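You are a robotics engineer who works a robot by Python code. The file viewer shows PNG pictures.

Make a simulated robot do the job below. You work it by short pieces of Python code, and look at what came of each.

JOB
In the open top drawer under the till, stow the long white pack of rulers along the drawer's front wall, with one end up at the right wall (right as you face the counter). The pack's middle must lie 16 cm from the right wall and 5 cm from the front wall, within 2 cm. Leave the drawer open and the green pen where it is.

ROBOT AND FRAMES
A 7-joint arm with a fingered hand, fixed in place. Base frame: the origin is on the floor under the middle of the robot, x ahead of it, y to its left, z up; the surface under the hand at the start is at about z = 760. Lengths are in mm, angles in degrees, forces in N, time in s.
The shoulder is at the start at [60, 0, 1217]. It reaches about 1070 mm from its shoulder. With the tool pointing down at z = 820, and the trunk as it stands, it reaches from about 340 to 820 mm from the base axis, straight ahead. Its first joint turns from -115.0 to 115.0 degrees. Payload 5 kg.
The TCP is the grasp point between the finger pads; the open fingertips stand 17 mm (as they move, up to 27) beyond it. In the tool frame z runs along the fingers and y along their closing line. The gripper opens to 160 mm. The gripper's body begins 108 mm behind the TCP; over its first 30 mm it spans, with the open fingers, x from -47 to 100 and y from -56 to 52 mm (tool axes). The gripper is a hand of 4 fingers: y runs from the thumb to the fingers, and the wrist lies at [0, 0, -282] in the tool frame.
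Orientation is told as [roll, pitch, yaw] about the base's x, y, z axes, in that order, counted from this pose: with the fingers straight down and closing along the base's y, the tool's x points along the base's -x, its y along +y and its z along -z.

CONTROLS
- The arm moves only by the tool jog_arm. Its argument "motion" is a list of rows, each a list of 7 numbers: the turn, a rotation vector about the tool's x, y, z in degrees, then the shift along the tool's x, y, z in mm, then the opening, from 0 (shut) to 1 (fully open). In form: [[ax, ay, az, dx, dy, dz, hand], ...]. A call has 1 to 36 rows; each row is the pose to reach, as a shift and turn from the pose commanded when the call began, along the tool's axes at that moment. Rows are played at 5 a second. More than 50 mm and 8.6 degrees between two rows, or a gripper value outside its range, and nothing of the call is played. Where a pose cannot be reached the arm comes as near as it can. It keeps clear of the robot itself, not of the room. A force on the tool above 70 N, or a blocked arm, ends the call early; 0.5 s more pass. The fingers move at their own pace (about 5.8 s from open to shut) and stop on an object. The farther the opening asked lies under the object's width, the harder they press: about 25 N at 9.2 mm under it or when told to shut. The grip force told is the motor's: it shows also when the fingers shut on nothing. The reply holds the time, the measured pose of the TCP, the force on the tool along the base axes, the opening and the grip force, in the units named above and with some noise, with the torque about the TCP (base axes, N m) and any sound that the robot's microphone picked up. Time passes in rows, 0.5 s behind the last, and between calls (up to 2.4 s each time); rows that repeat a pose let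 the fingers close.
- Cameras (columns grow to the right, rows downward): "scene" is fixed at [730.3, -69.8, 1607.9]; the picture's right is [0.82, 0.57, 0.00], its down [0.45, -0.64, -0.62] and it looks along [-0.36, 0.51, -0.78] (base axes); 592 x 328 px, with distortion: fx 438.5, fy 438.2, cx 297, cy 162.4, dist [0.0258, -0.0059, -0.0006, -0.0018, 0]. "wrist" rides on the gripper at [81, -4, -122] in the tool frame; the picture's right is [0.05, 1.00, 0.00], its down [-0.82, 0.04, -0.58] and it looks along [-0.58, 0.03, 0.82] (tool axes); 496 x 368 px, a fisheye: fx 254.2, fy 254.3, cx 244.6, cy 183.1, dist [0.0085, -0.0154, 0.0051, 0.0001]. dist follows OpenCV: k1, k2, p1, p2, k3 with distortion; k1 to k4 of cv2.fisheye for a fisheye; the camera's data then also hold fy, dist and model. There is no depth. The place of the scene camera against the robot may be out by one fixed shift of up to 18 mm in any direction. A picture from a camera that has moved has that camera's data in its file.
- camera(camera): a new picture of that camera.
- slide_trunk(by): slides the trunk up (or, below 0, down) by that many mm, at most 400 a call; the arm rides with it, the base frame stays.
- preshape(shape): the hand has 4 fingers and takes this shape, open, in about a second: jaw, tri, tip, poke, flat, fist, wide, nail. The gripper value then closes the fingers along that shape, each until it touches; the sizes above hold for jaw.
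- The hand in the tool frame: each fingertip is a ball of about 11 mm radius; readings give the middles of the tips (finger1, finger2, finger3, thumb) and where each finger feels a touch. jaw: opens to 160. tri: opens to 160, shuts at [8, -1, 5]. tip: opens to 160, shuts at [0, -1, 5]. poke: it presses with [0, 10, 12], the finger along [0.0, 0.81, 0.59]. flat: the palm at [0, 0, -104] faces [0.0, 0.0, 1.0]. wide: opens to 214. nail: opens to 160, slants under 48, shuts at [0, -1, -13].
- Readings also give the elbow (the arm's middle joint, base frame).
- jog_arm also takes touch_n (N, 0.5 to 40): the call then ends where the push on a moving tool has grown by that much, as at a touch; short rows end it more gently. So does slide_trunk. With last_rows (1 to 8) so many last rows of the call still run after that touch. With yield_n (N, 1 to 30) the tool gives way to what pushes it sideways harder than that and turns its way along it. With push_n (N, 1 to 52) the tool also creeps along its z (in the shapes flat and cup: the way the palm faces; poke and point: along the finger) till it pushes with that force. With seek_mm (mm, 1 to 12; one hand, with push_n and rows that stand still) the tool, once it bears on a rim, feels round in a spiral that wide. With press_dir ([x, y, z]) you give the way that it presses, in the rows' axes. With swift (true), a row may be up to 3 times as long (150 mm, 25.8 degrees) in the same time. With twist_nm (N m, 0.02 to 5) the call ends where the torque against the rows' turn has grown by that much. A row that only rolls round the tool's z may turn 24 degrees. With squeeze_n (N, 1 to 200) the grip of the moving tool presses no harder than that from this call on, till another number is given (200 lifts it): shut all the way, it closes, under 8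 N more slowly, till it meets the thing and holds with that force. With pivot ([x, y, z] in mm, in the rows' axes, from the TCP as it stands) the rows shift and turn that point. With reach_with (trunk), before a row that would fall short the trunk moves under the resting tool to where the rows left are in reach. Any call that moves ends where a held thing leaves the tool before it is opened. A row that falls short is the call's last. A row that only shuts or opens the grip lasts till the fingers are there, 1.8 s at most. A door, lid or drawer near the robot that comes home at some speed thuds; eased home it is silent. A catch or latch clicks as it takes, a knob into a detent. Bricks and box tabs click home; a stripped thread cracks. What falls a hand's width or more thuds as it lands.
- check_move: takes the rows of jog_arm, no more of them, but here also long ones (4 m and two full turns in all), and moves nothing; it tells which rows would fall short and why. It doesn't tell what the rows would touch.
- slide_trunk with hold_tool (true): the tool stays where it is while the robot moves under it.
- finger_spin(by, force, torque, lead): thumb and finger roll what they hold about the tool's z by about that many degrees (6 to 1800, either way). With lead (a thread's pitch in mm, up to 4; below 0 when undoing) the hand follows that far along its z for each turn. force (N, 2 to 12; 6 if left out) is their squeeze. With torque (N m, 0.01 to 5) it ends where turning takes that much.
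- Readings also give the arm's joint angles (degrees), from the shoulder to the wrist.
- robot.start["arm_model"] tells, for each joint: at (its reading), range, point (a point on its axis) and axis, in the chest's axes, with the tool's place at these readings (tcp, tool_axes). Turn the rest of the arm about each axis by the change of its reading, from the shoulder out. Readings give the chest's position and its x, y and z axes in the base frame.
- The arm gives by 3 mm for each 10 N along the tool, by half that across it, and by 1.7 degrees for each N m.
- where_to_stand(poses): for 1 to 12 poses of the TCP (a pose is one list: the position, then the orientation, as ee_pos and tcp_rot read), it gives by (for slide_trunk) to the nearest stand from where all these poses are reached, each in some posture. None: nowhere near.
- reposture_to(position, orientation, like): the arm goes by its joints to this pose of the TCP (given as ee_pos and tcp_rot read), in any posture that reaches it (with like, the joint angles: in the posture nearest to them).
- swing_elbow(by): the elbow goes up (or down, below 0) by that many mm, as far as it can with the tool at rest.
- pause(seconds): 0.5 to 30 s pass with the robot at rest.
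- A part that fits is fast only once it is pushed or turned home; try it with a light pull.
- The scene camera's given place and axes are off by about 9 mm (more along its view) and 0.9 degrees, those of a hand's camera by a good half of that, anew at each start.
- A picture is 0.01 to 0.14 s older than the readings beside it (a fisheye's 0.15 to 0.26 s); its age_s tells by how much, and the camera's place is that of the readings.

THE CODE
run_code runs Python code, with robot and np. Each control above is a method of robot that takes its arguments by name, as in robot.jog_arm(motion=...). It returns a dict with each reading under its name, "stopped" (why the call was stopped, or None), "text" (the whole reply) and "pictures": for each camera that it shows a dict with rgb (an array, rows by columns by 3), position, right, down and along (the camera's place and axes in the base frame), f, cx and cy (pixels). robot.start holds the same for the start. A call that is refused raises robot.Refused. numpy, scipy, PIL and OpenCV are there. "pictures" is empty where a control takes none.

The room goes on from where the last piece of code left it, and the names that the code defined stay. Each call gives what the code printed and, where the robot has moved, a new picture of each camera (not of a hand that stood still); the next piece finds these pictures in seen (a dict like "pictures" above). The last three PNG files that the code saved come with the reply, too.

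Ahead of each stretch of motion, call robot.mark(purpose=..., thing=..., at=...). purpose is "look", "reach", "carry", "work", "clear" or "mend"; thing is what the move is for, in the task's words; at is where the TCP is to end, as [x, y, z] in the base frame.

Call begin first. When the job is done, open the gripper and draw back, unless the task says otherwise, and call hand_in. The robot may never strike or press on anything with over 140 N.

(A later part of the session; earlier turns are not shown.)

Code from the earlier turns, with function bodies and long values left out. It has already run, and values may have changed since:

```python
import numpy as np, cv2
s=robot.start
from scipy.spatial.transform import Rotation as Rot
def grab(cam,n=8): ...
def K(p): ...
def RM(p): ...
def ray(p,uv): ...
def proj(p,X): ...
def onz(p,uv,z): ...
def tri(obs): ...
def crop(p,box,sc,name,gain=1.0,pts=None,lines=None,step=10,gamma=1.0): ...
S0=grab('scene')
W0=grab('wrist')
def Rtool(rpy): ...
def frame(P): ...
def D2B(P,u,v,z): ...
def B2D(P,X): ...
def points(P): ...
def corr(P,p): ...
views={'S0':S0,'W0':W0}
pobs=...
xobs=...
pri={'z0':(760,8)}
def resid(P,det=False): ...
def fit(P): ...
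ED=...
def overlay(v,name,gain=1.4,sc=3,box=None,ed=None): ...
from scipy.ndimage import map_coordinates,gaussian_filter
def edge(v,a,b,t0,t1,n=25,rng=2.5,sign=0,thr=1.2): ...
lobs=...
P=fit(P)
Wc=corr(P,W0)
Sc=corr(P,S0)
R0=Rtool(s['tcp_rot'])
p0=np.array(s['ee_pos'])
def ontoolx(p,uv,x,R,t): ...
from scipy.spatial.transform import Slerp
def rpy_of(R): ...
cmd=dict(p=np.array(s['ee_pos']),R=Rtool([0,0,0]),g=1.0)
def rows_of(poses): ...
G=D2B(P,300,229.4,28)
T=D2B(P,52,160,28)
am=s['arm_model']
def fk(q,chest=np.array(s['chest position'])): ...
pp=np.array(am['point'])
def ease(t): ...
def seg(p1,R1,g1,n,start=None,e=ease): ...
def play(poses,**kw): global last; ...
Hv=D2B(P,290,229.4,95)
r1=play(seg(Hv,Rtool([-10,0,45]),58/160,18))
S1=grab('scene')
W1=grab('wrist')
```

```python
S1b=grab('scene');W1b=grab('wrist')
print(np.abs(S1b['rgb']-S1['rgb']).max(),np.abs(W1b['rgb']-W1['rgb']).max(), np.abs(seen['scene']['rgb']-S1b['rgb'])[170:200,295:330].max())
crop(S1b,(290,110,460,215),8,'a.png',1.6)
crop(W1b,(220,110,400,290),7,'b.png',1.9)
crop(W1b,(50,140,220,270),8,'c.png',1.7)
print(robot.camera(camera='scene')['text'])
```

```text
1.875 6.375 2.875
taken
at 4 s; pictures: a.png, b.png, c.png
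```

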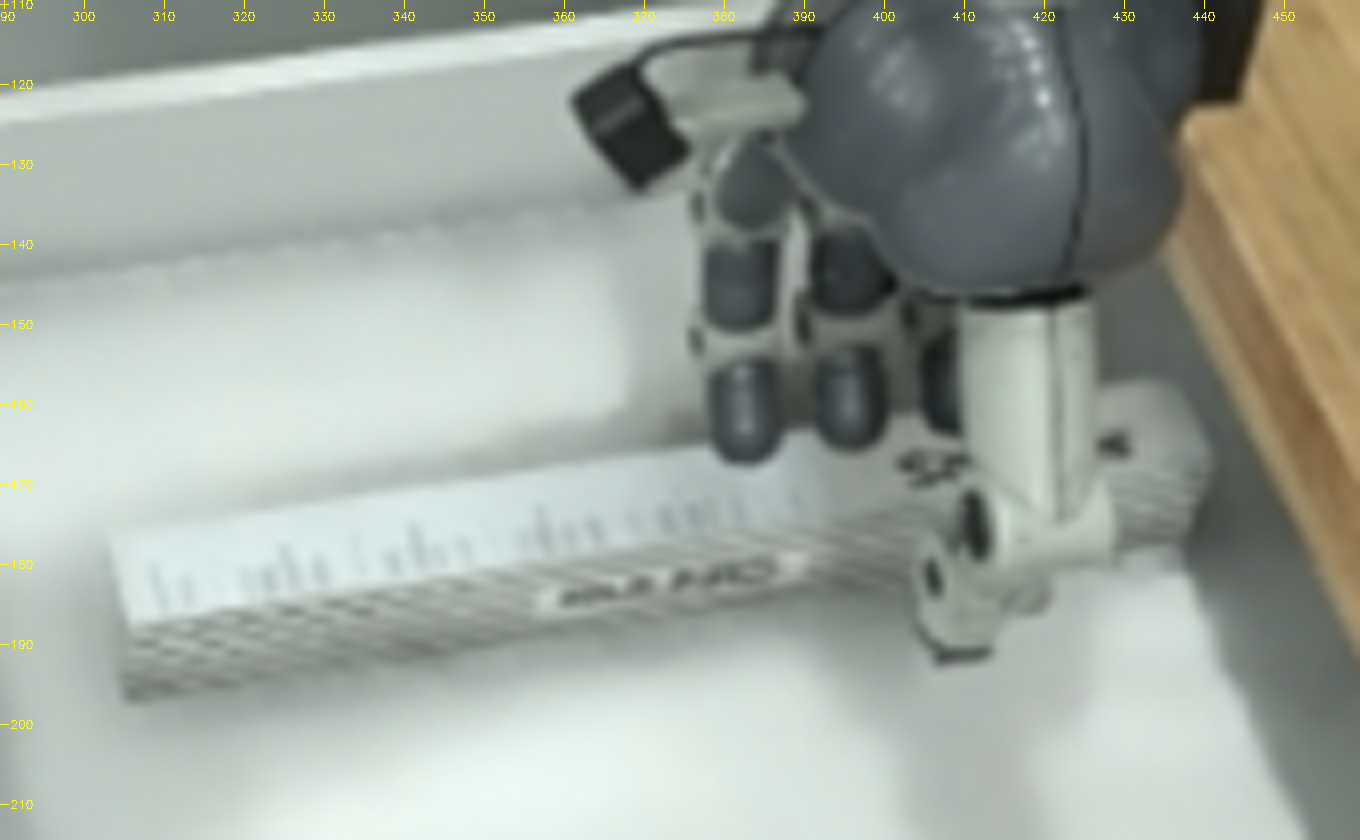

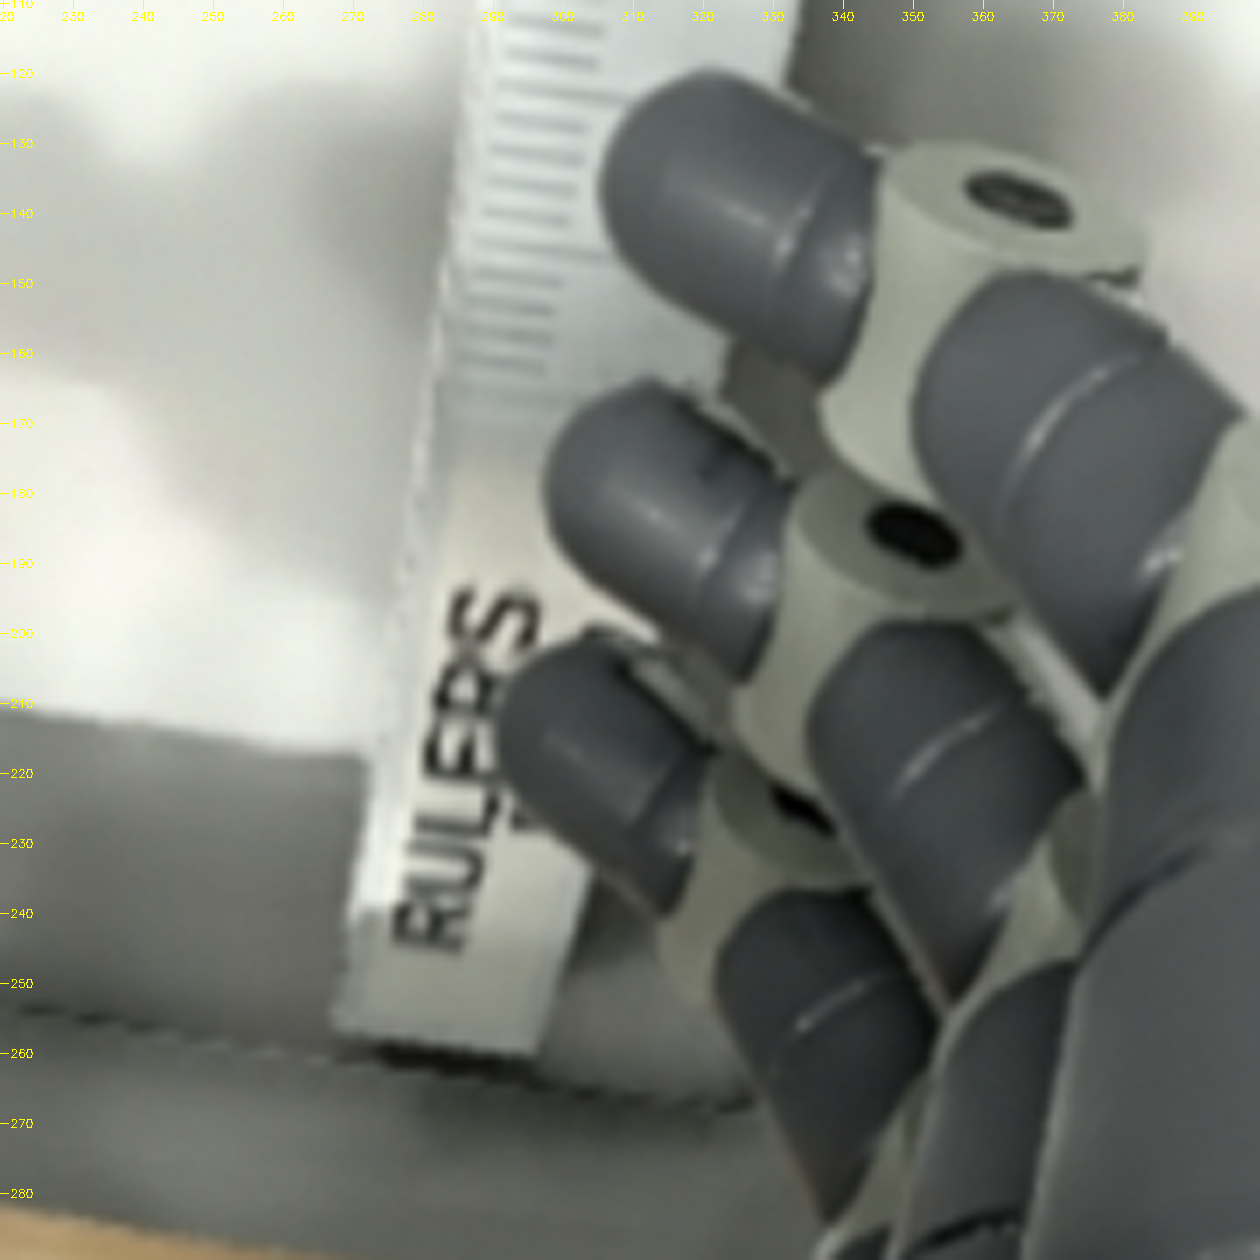

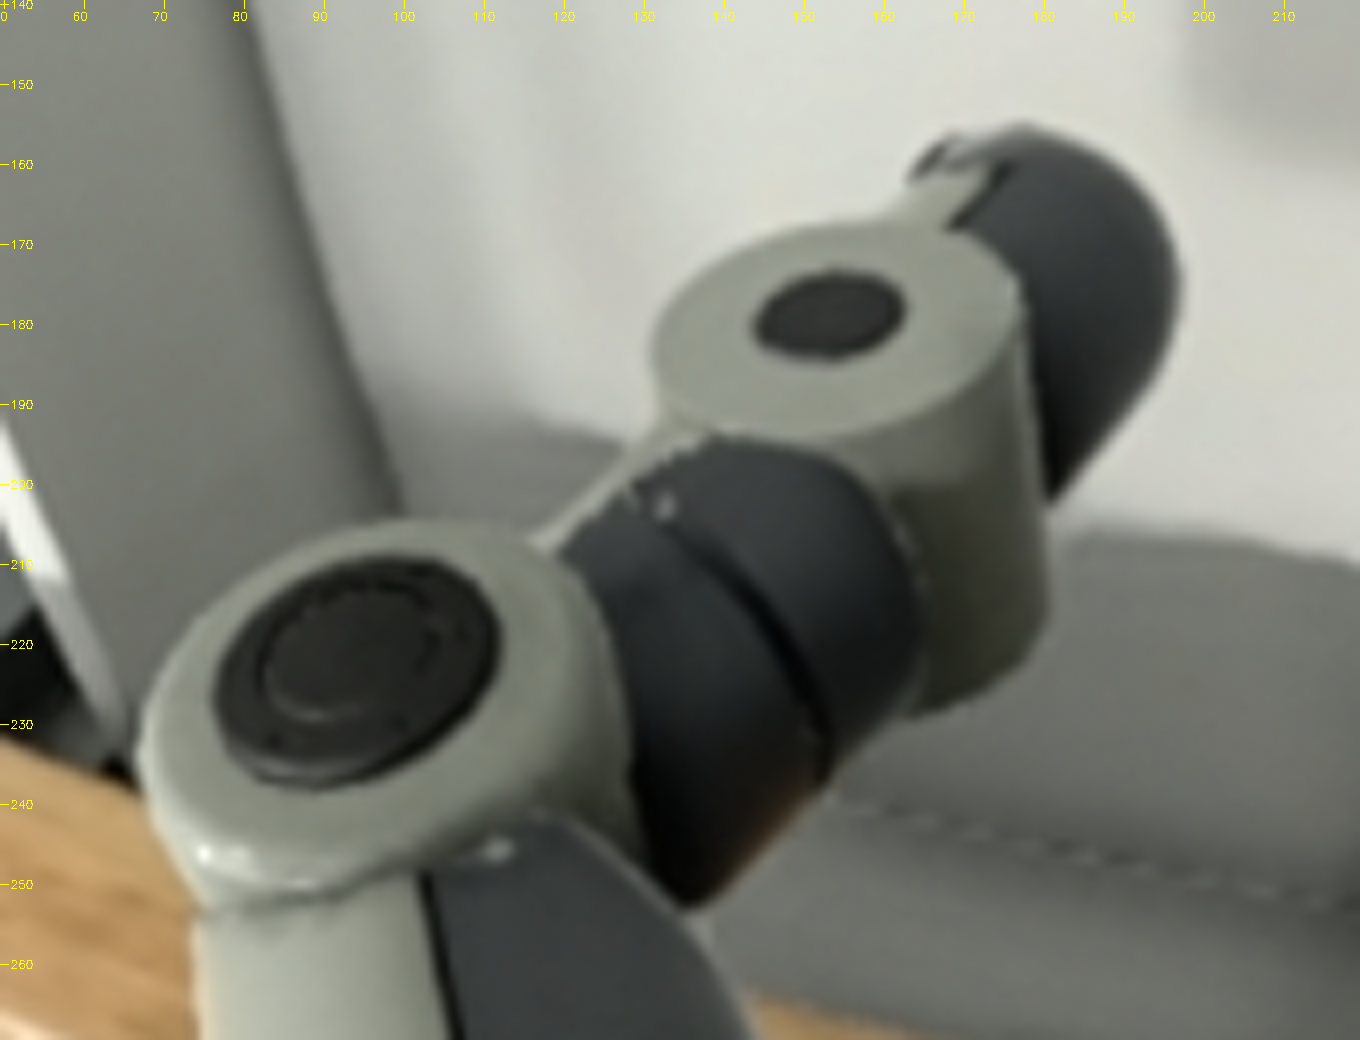

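```python
_points0=points
def points(P):
    Q=_points0(P)
    for pre in('m','n','r'):
        if pre+'u' not in P: continue
        a=np.radians(P[pre+'a']);c,s_=np.cos(a),np.sin(a)
        for n1,l in(('N',-P['L']/2),('F',P['L']/2)):
            for n2,y in(('L',P['w']/2),('R',-P['w']/2)):
                for n3,z in(('t',P['h']),('b',0)):
                    Q[pre+n3+n1+n2]=D2B(P,P[pre+'u']+c*l-s_*y,P[pre+'v']+s_*l+c*y,z+P.get(pre+'z',0))
    return Q
P.update(mu=240,mv=275,ma=0)
pobs=[o for o in pobs if o[1]!='ktFR']
pobs+=[('S1','mtNL',(303,176.3)),('S1','mtNR',(305.5,187.8)),('S1','mbNR',(305.3,197.3)),('S1','mtFL',(436.2,156.7)),('S1','mtFR',(441.3,167.3)),
('W1','mtFL',(296,260.7)),('W1','mtFR',(267.2,257.2)),('W1','cbL',(482,295)),('W1','ctL',(493.5,323))]
tips1=np.array([[30,41.4,6],[0,41.4,6],[-30,41.4,6],[0,-41.5,4.2]])@Rtool(r1['tcp_rot']).T+r1['ee_pos']
xobs+=[('S1',tips1[0],(382.6,162.7),.7),('S1',tips1[1],(396,161),.7),('W1',tips1[0],(322,136.3),2),('W1',tips1[1],(313,180),2),('W1',tips1[2],(304.5,214.5),2),('W1',tips1[3],(179,173.5),2)]
P=fit(P)
for e_ in [('S1','mtNL','mtFL',.05,.5),('S1','mtNR','mtFR',.05,.5),('S1','mbNR','mbFR',.05,.6),('W1','mtNL','mtFL',.36,.55),('W1','fFR','fBR',.45,.8),('W1','iFR','iBR',.5,.72),('W1','oFR','oBR',.53,.72),('W1','iFL','iBL',.68,.77)]:
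    lobs+=edge(*e_,rng=3)
lobs+=edge('W1','cbL','cbR',.3,.42,rng=5)
P=fit(P);resid(P,True)
EDm=[(a.replace('k','m'),b.replace('k','m')) for a,b in ED]
overlay('S1','a.png',ed=EDm);overlay('W1','b.png',ed=EDm)
Wc=corr(P,W1);Sc=corr(P,S1);R1=Rtool(r1['tcp_rot']);p1=np.array(r1['ee_pos'])
for x in(12,14,16,18):
    print(x,[ontoolx(Wc,uv,x,R1,p1).round() for uv in[(153.3,178.8),(131,183),(93.7,222),(67,233)]],[ontoolx(Sc,uv,x,R1,p1).round() for uv in[(406.3,181.8),(411.5,175)]])
for a,b in[((406.3,181.8),(153.3,178.8)),((411.3,175),(93.7,222)),((376.5,152),(365,138)),((376.5,135),(417.5,183.5))]:
    X,e=tri([(Sc,a),(Wc,b)]);print(((X-p1)@R1).round(1),e)
```

```text
ox=557.4±1.7 oy=150.2±1.5 th=45.0±0.3 z0=763.5±1.7 H=75.2±0.7 W=417.6±2.2 D=476.2±3.5 t=12.1±0.3 tf=17.0±0.3 Hf=104.3±1.1 e=41.9±0.8 uc=379.4±1.9 zt=905.3±1.8 zb=869.2±1.8 vc=484.9±2.5 pu=150.5±0.9 pv=228.2±1.2 pa=-0.1±0.2 L=328.5±2.5 w=31.6±0.4 h=40.8±0.8 s0=1.0±3.6 s1=4.0±2.8 s2=9.7±4.1 s3=-0.8±0.2 s4=0.3±0.2 s5=-0.1±0.2 w0=-1.2±0.8 w1=-2.2±0.7 w2=-3.5±1.2 w3=0.0±0.1 w4=-0.4±0.2 w5=-0.1±0.2 mu=251.8±1.5 mv=270.0±1.5 ma=-1.6±0.3 cost 89.86532562542615
ox=556.6±1.5 oy=145.3±1.0 th=44.6±0.2 z0=758.9±1.1 H=78.4±0.5 W=423.4±1.1 D=483.7±2.7 t=11.5±0.3 tf=17.6±0.3 Hf=108.2±0.9 e=41.7±0.8 uc=381.2±1.3 zt=906.6±1.7 zb=870.9±1.5 vc=489.6±1.8 pu=152.8±0.6 pv=231.5±0.7 pa=-0.0±0.2 L=334.0±1.9 w=32.0±0.3 h=42.8±0.6 s0=-2.0±3.2 s1=4.8±2.7 s2=1.1±2.5 s3=-0.8±0.2 s4=0.4±0.2 s5=0.2±0.2 w0=-0.6±0.7 w1=-1.7±0.6 w2=-5.7±1.0 w3=0.0±0.1 w4=-0.7±0.1 w5=0.2±0.2 mu=255.6±1.1 mv=275.0±0.9 ma=-1.6±0.2 cost 288.16436735292547
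S0 iFR [-0.5  0.4]
W0 iFR [-0.1  0.4]
S0 oFR [-0.6  0.2]
W0 oFR [ 0.3 -0.2]
S0 poR [-0.1 -0. ]
W0 poR [ 0.2 -0.3]
S0 piR [ 0.5 -0.2]
W0 piR [0.4 0.4]
S0 ktNL [ 0.2 -0.1]
W0 ktNL [0.2 0.2]
S0 ktNR [ 0.1 -0.1]
W0 ktNR [-0.2  0.6]
S0 kbNR [-0.2  1. ]
W0 kbNR [ 0.2 -0.5]
W0 kbNL [ 0.  -0.6]
S0 ctL [-0.7  0.2]
W0 ctL [ 0.1 -1.8]
S0 cbL [-0.3 -0.2]
W0 cbL [ 0.1 -1. ]
W0 fFR [ 1.1 -1.3]
W0 fBR [-0.1  0.2]
S0 fFL [-1.4  1. ]
S0 iFL [-0.4 -0.7]
S0 poL [-0.1 -0.1]
S0 piL [ 0.  -0.4]
S1 mtNL [ 0.2 -0.7]
S1 mtNR [-0.1 -0.7]
S1 mbNR [-0.2  0.4]
S1 mtFL [8.4 2. ]
S1 mtFR [8.3 2.3]
W1 mtFL [ 0.3 -0.6]
W1 mtFR [ 0.4 -1.7]
W1 cbL [-0.2  0.9]
W1 ctL [-1.9  1.3]
S0 tip [-0.  -0.2]
S0 tip [-0.6 -0.3]
S0 tip [-1.   0.3]
S0 tip [ 0.2 -0.3]
W0 tip [-1.1 -4. ]
W0 tip [-0.6 -5.3]
W0 tip [-1.  -5.4]
W0 tip [ 1.1 -0.5]
S1 tip [-0.5 -1.2]
S1 tip [-0.8 -1.5]
W1 tip [-0.2  0.8]
W1 tip [-0.4 -0. ]
W1 tip [-0.3  0.6]
W1 tip [1.6 3.1]
S0 ktNL ktFL 25 0.15 0.14
S0 ktNR ktFR 25 0.19 0.16
S0 kbNR kbFR 23 -0.32 0.14
S0 iFR iBR 25 -0.1 0.1
S0 oFR oBR 25 0.13 0.08
S0 oFL oBL 25 0.15 0.17
S0 poR poL 23 -0.31 0.18
S0 cbL cbR 24 -0.11 0.35
W0 ktNL ktFL 25 -0.08 0.06
W0 ktNR ktFR 24 0.06 0.12
W0 poR poL 22 0.18 0.25
W0 piR piL 25 -0.3 0.2
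W0 fFR fFL 23 0.39 0.64
W0 iFR iFL 25 -0.03 0.11
W0 fFR fBR 24 0.33 0.14
W0 iFR iBR 25 -0.36 0.11
W0 oFR oBR 25 0.01 0.13
W0 oFL oBL 25 -0.36 0.14
W0 cbL cbR 24 0.14 0.2
S1 mtNL mtFL 25 -0.44 0.66
S1 mtNR mtFR 25 0.53 1.34
S1 mbNR mbFR 20 0.06 1.67
W1 mtNL mtFL 15 -0.04 1.17
W1 fFR fBR 25 -0.49 0.21
W1 iFR iBR 24 2.96 0.07
W1 oFR oBR 25 -1.66 0.14
W1 iFL iBL 24 0.29 0.09
W1 cbL cbR 24 -0.05 0.3
12 [array([ 12., -51., -16.]), array([ 12., -63., -21.]), array([ 12., -71., -52.]), array([ 12., -82., -61.])] [array([ 12., -49., -16.]), array([ 12., -64., -49.])]
14 [array([ 14., -50., -19.]), array([ 14., -61., -24.]), array([ 14., -69., -54.]), array([ 14., -80., -63.])] [array([ 14., -53., -20.]), array([ 14., -67., -53.])]
16 [array([ 16., -49., -22.]), array([ 16., -60., -26.]), array([ 16., -67., -56.]), array([ 16., -78., -64.])] [array([ 16., -56., -24.]), array([ 16., -71., -57.])]
18 [array([ 18., -47., -25.]), array([ 18., -58., -29.]), array([ 18., -65., -58.]), array([ 18., -75., -66.])] [array([ 18., -60., -28.]), array([ 18., -75., -60.])]
[ 12.8 -50.6 -17.5] [array([ 0., -0.]), array([-0., -0.])]
[ 14.8 -68.5 -54.3] [array([ 0.1, -0.1]), array([-0.1, -0.8])]
[36.5 63.4 -4.1] [array([ 0.1, -0. ]), array([ 0. , -0.4])]
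[ 39.7  68.  -50.7] [array([ 0.1, -0.4]), array([-1.3, -1.9])]
at 4 s; pictures: a.png, b.png
```

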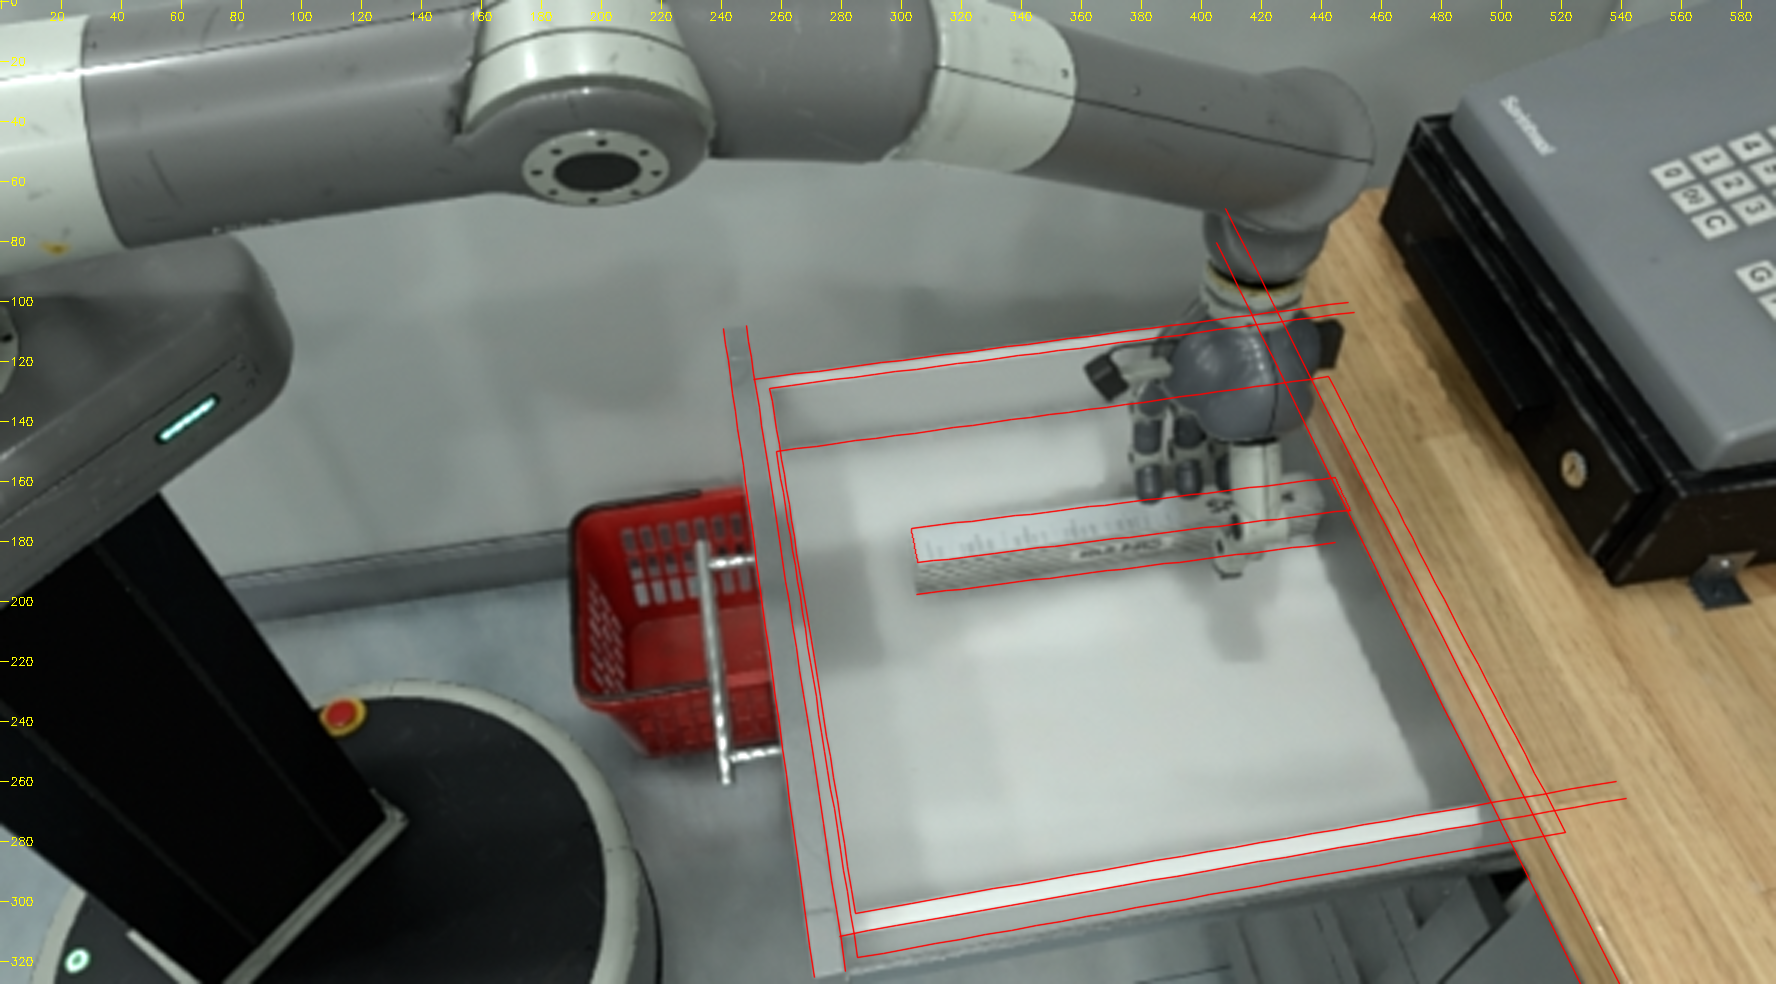

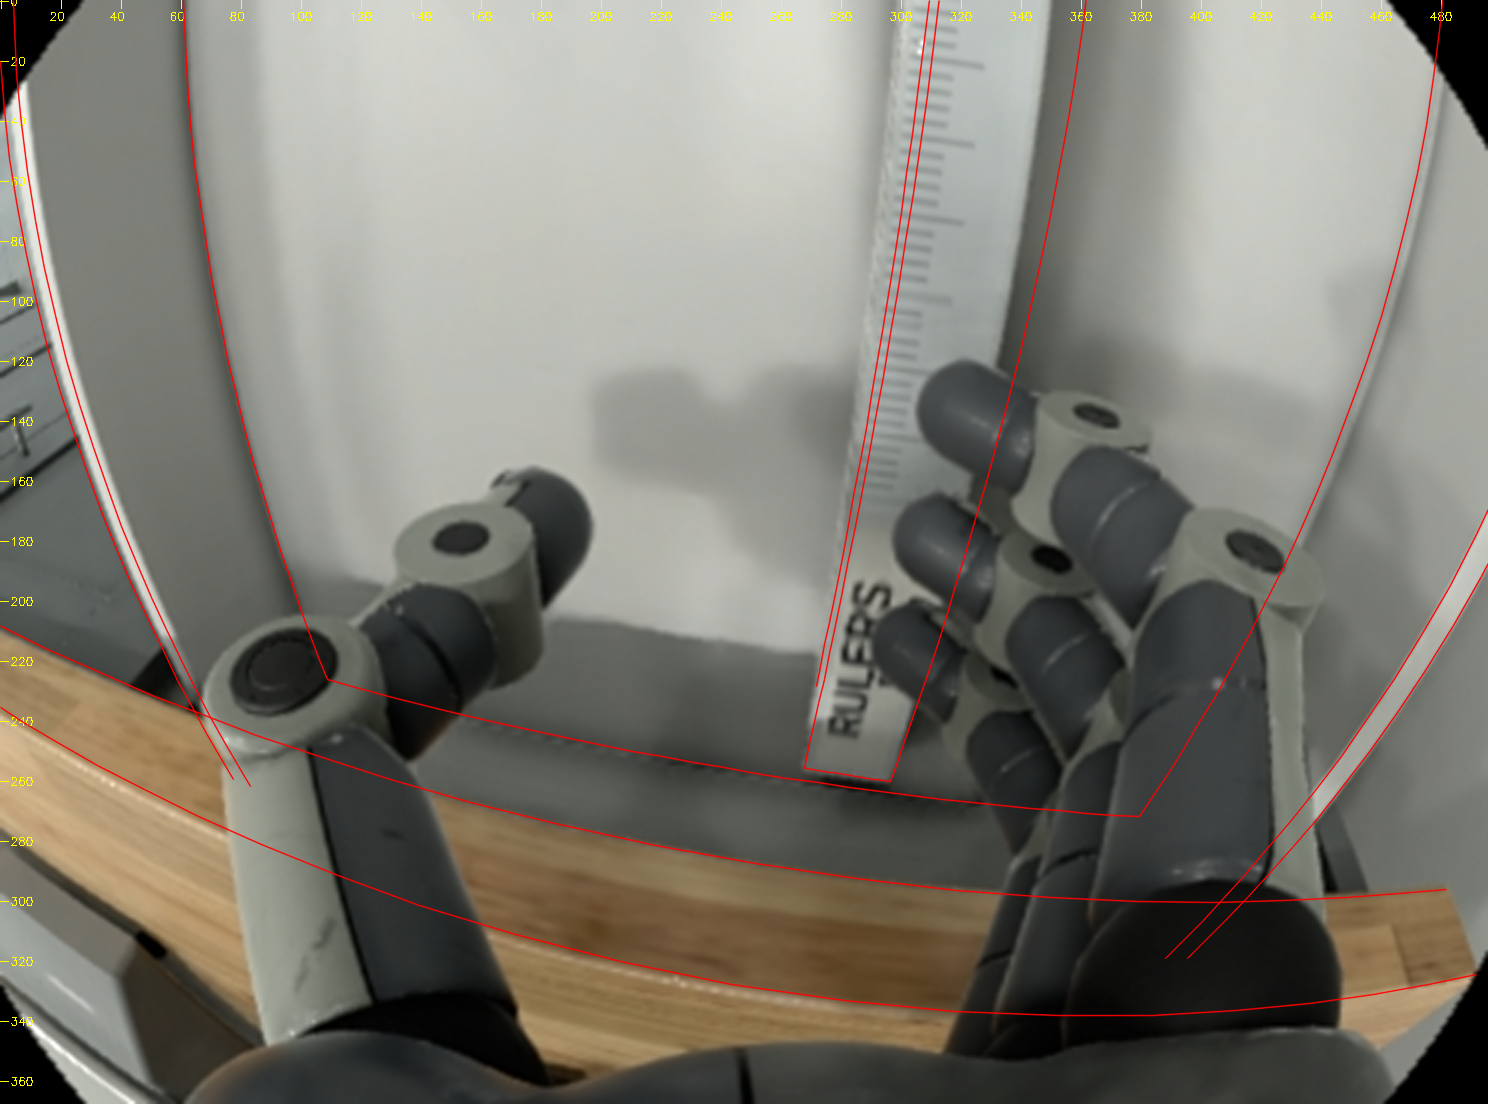

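```python
mobs=[o for o in pobs if o[1][0]=='m'];pobs=[o for o in pobs if o[1][0]!='m']
lobs=[o for o in lobs if o[1][0]!='m' and not(o[0]=='W1' and o[1] in('iFR','oFR'))]
for k in('mu','mv','ma'):P.pop(k)
P['L']=305;pri['L']=(305,30)
P=fit(P);resid(P,True)
Wc=corr(P,W1);Sc=corr(P,S1)
for a,b in[((436.2,156.7),(296,260.7)),((441.3,167.3),(267.2,257.2)),((402,168),(290,194)),((431,165),(281,245))]:
    X,e=tri([(Sc,a),(Wc,b)]);print(B2D(P,X).round(1),e)
for uv in[(303,176.3),(305.5,187.8),(436.2,156.7),(441.3,167.3)]:print(B2D(P,onz(Sc,uv,P['z0']+P['h'])).round(1))
for uv in[(305.3,197.3),(437.5,177)]:print(B2D(P,onz(Sc,uv,P['z0'])).round(1))
for uv in[(296,260.7),(267.2,257.2),(349.5,0),(303,0)]:print(B2D(P,onz(Wc,uv,P['z0']+P['h'])).round(1))
print('pen',proj(Wc,[D2B(P,323,364,5),D2B(P,437,386,5)]))
crop(S1b,(390,140,460,200),16,'a.png',2.0,step=5)
crop(W1b,(250,0,390,140),8,'b.png',1.6)
```

```text
ox=559.1±1.5 oy=145.9±1.1 th=45.1±0.2 z0=759.6±1.1 H=76.3±0.5 W=424.3±1.3 D=484.3±2.8 t=12.6±0.3 tf=17.3±0.3 Hf=105.7±0.9 e=42.9±0.8 uc=381.5±1.3 zt=907.7±1.6 zb=870.8±1.5 vc=490.0±1.8 pu=152.8±0.6 pv=231.8±0.8 pa=-0.0±0.2 L=305.0±30.0 w=32.2±0.4 h=40.9±0.7 s0=4.0±3.2 s1=9.2±2.8 s2=-1.9±2.6 s3=-0.6±0.2 s4=-0.0±0.2 s5=-0.2±0.2 w0=-2.7±0.8 w1=-1.8±0.6 w2=-6.5±1.1 w3=0.1±0.1 w4=-0.2±0.1 w5=-0.1±0.2 cost 42.92873110286109
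S0 iFR [-0.3 -0. ]
W0 iFR [0.2 0.2]
S0 oFR [-0.9  0.5]
W0 oFR [-0.1 -0.3]
S0 poR [-0.2  0.2]
W0 poR [ 0.2 -0.4]
S0 piR [0.1 0.1]
W0 piR [0.2 0. ]
S0 ktNL [0.3 0. ]
W0 ktNL [ 0.1 -0.1]
S0 ktNR [0.2 0. ]
W0 ktNR [-0.2  0.4]
S0 kbNR [0.  0.7]
W0 kbNR [ 0.  -0.2]
W0 kbNL [-0.  -0.3]
S0 ctL [-0.6  0.1]
W0 ctL [-0.2 -1.5]
S0 cbL [-0.2  0.1]
W0 cbL [-0.6 -1.1]
W0 fFR [ 0.7 -0.8]
W0 fBR [-0.3  0.4]
S0 fFL [-1.1  0.8]
S0 iFL [ 0.  -0.3]
S0 poL [0.  0.1]
S0 piL [-0.1 -0.1]
W1 cbL [0.3 0.2]
W1 ctL [-1.   1.2]
S0 tip [ 0.6 -0.2]
S0 tip [-0.1 -0.2]
S0 tip [-0.6  0.4]
S0 tip [ 0.1 -1.1]
W0 tip [-1.  -2.4]
W0 tip [-0.7 -4.2]
W0 tip [-1.4 -4.7]
W0 tip [ 2.1 -1.3]
S1 tip [-0.1 -0.8]
S1 tip [-0.4 -1. ]
W1 tip [0.9 1.9]
W1 tip [0.3 0.7]
W1 tip [-0.1  1. ]
W1 tip [3.  2.9]
S0 ktNL ktFL 25 -0.01 0.14
S0 ktNR ktFR 25 0.03 0.16
S0 kbNR kbFR 23 -0.1 0.14
S0 iFR iBR 25 0.14 0.09
S0 oFR oBR 25 -0.14 0.09
S0 oFL oBL 25 0.04 0.17
S0 poR poL 23 -0.24 0.2
S0 cbL cbR 24 0.01 0.25
W0 ktNL ktFL 25 -0.03 0.07
W0 ktNR ktFR 24 0.1 0.12
W0 poR poL 22 0.12 0.2
W0 piR piL 25 -0.03 0.16
W0 fFR fFL 23 0.36 0.68
W0 iFR iFL 25 -0.35 0.16
W0 fFR fBR 24 -0.13 0.1
W0 iFR iBR 25 0.07 0.1
W0 oFR oBR 25 0.04 0.1
W0 oFL oBL 25 -0.16 0.08
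W0 cbL cbR 24 0.1 0.25
W1 fFR fBR 25 -0.02 0.16
W1 iFL iBL 24 0.17 0.1
W1 cbL cbR 24 -0.01 0.26
[393.3 278.8  66.6] [array([ 0.1, -0.3]), array([-0.3, -0.6])]
[395.6 250.6  64.1] [array([ 0.4, -0.7]), array([-0.8, -1.6])]
[306.5 258.1  74.7] [array([ 1.3, -1.4]), array([-1.4, -5.8])]
[375.5 261.   63.9] [array([ 0.4, -0.7]), array([-0.8, -1.8])]
[ 88.  294.9  40.9]
[ 87.6 262.8  40.9]
[406.7 296.5  40.9]
[406.7 264.7  40.9]
[ 88.2 264.5   0. ]
[409.1 266.5   0. ]
[425.8 284.6  40.9]
[426.6 252.3  40.9]
[175.6 283.6  40.9]
[181.3 253.   40.9]
pen [[388.73085884 175.9456757 ]
 [370.38392434 252.1024112 ]]
at 4 s; pictures: a.png, b.png
```

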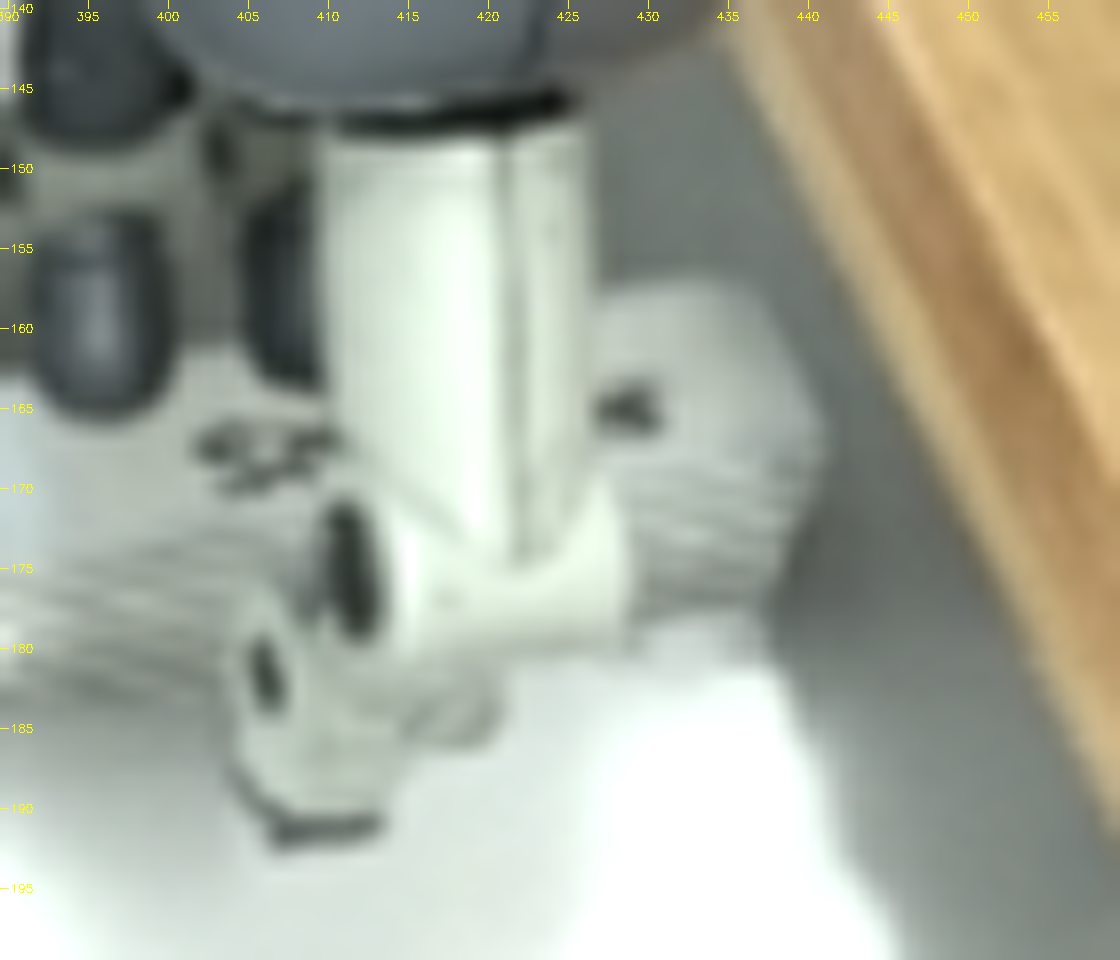

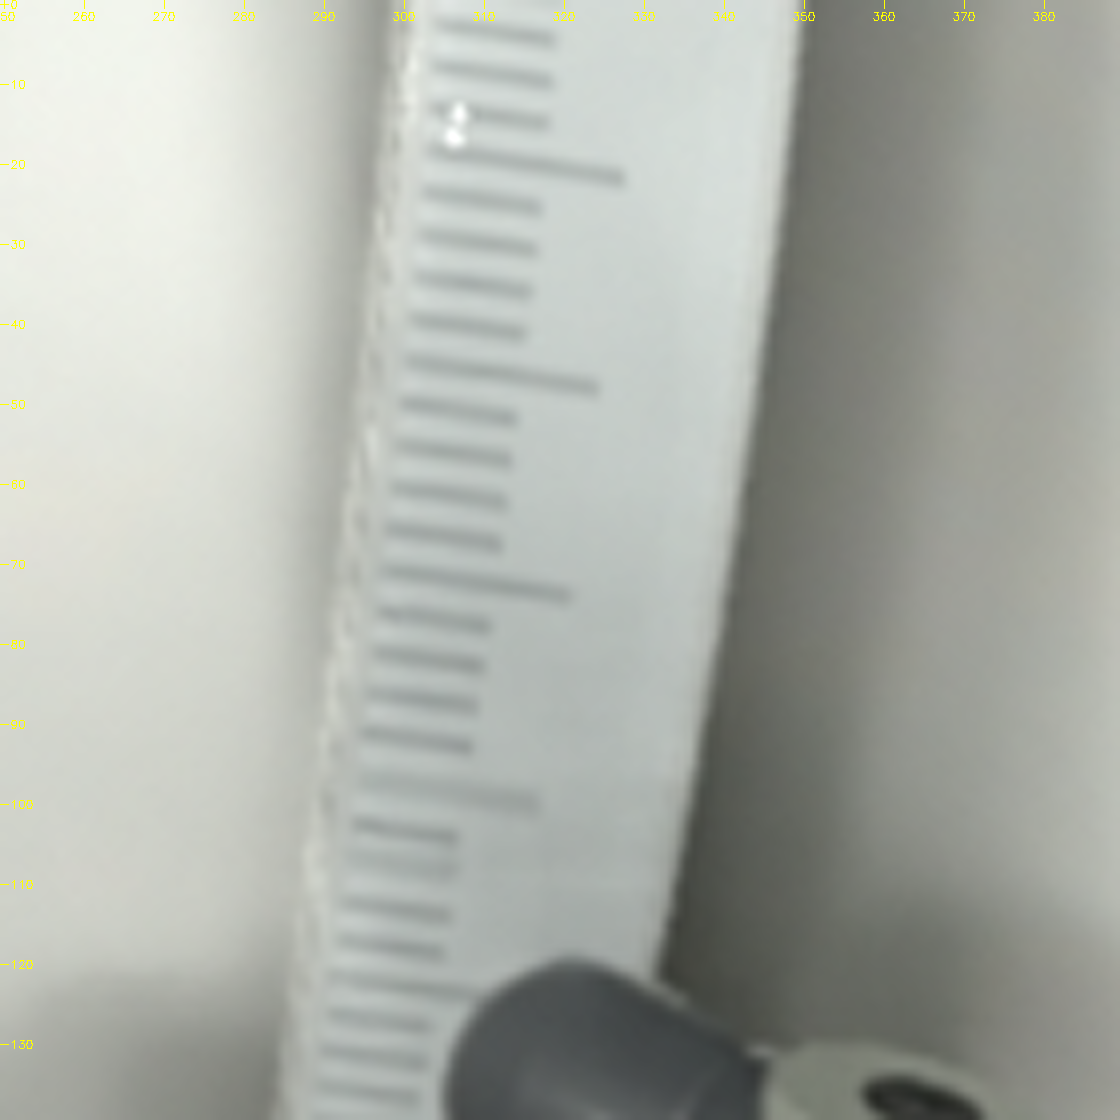

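```python
print(S1['age_s'],W1['age_s'],S1b['age_s'],W1b['age_s'])
r2=robot.pause(seconds=1.0);print(r2['text'])
S2=grab('scene');W2=grab('wrist');views.update(S2=S2,W2=W2)
overlay('S2','a.png');overlay('W2','b.png')
```

```text
0.021 0.256 0.021 0.256
t: 5.2
ee_pos: [600.1, 516.4, 856.5]
tcp_rot: [-9.7, 0.1, 45.0]
ft_force: [0.1, 0.3, 0.6]
mean force: [0.08, 0.02, 0.28]
ft_torque: [0.0, -0.03, 0.02]
finger_gap: 57.1
grip_force: 0.0
shape: jaw
fingertips: [[29.8, 39.5, 6.8], [0.2, 39.8, 7.0], [-30.1, 40.3, 4.9], [0.8, -40.7, 3.5]]
joint angles: [-37.8, 76.1, 25.4, 44.2, -60.2, 78.5, -95.5]
elbow: [352.4, 251.0, 1271.6]
trunk travel left (down, up): [-826.0, 164.0]
chest position: [-0.0, 0.5, 1216.6]
chest axes: [[1.0, 0.0, -0.0001], [0.0, 1.0, -0.0003], [0.0001, 0.0003, 1.0]]
at 5 s; pictures: scene, wrist, a.png, b.png
```

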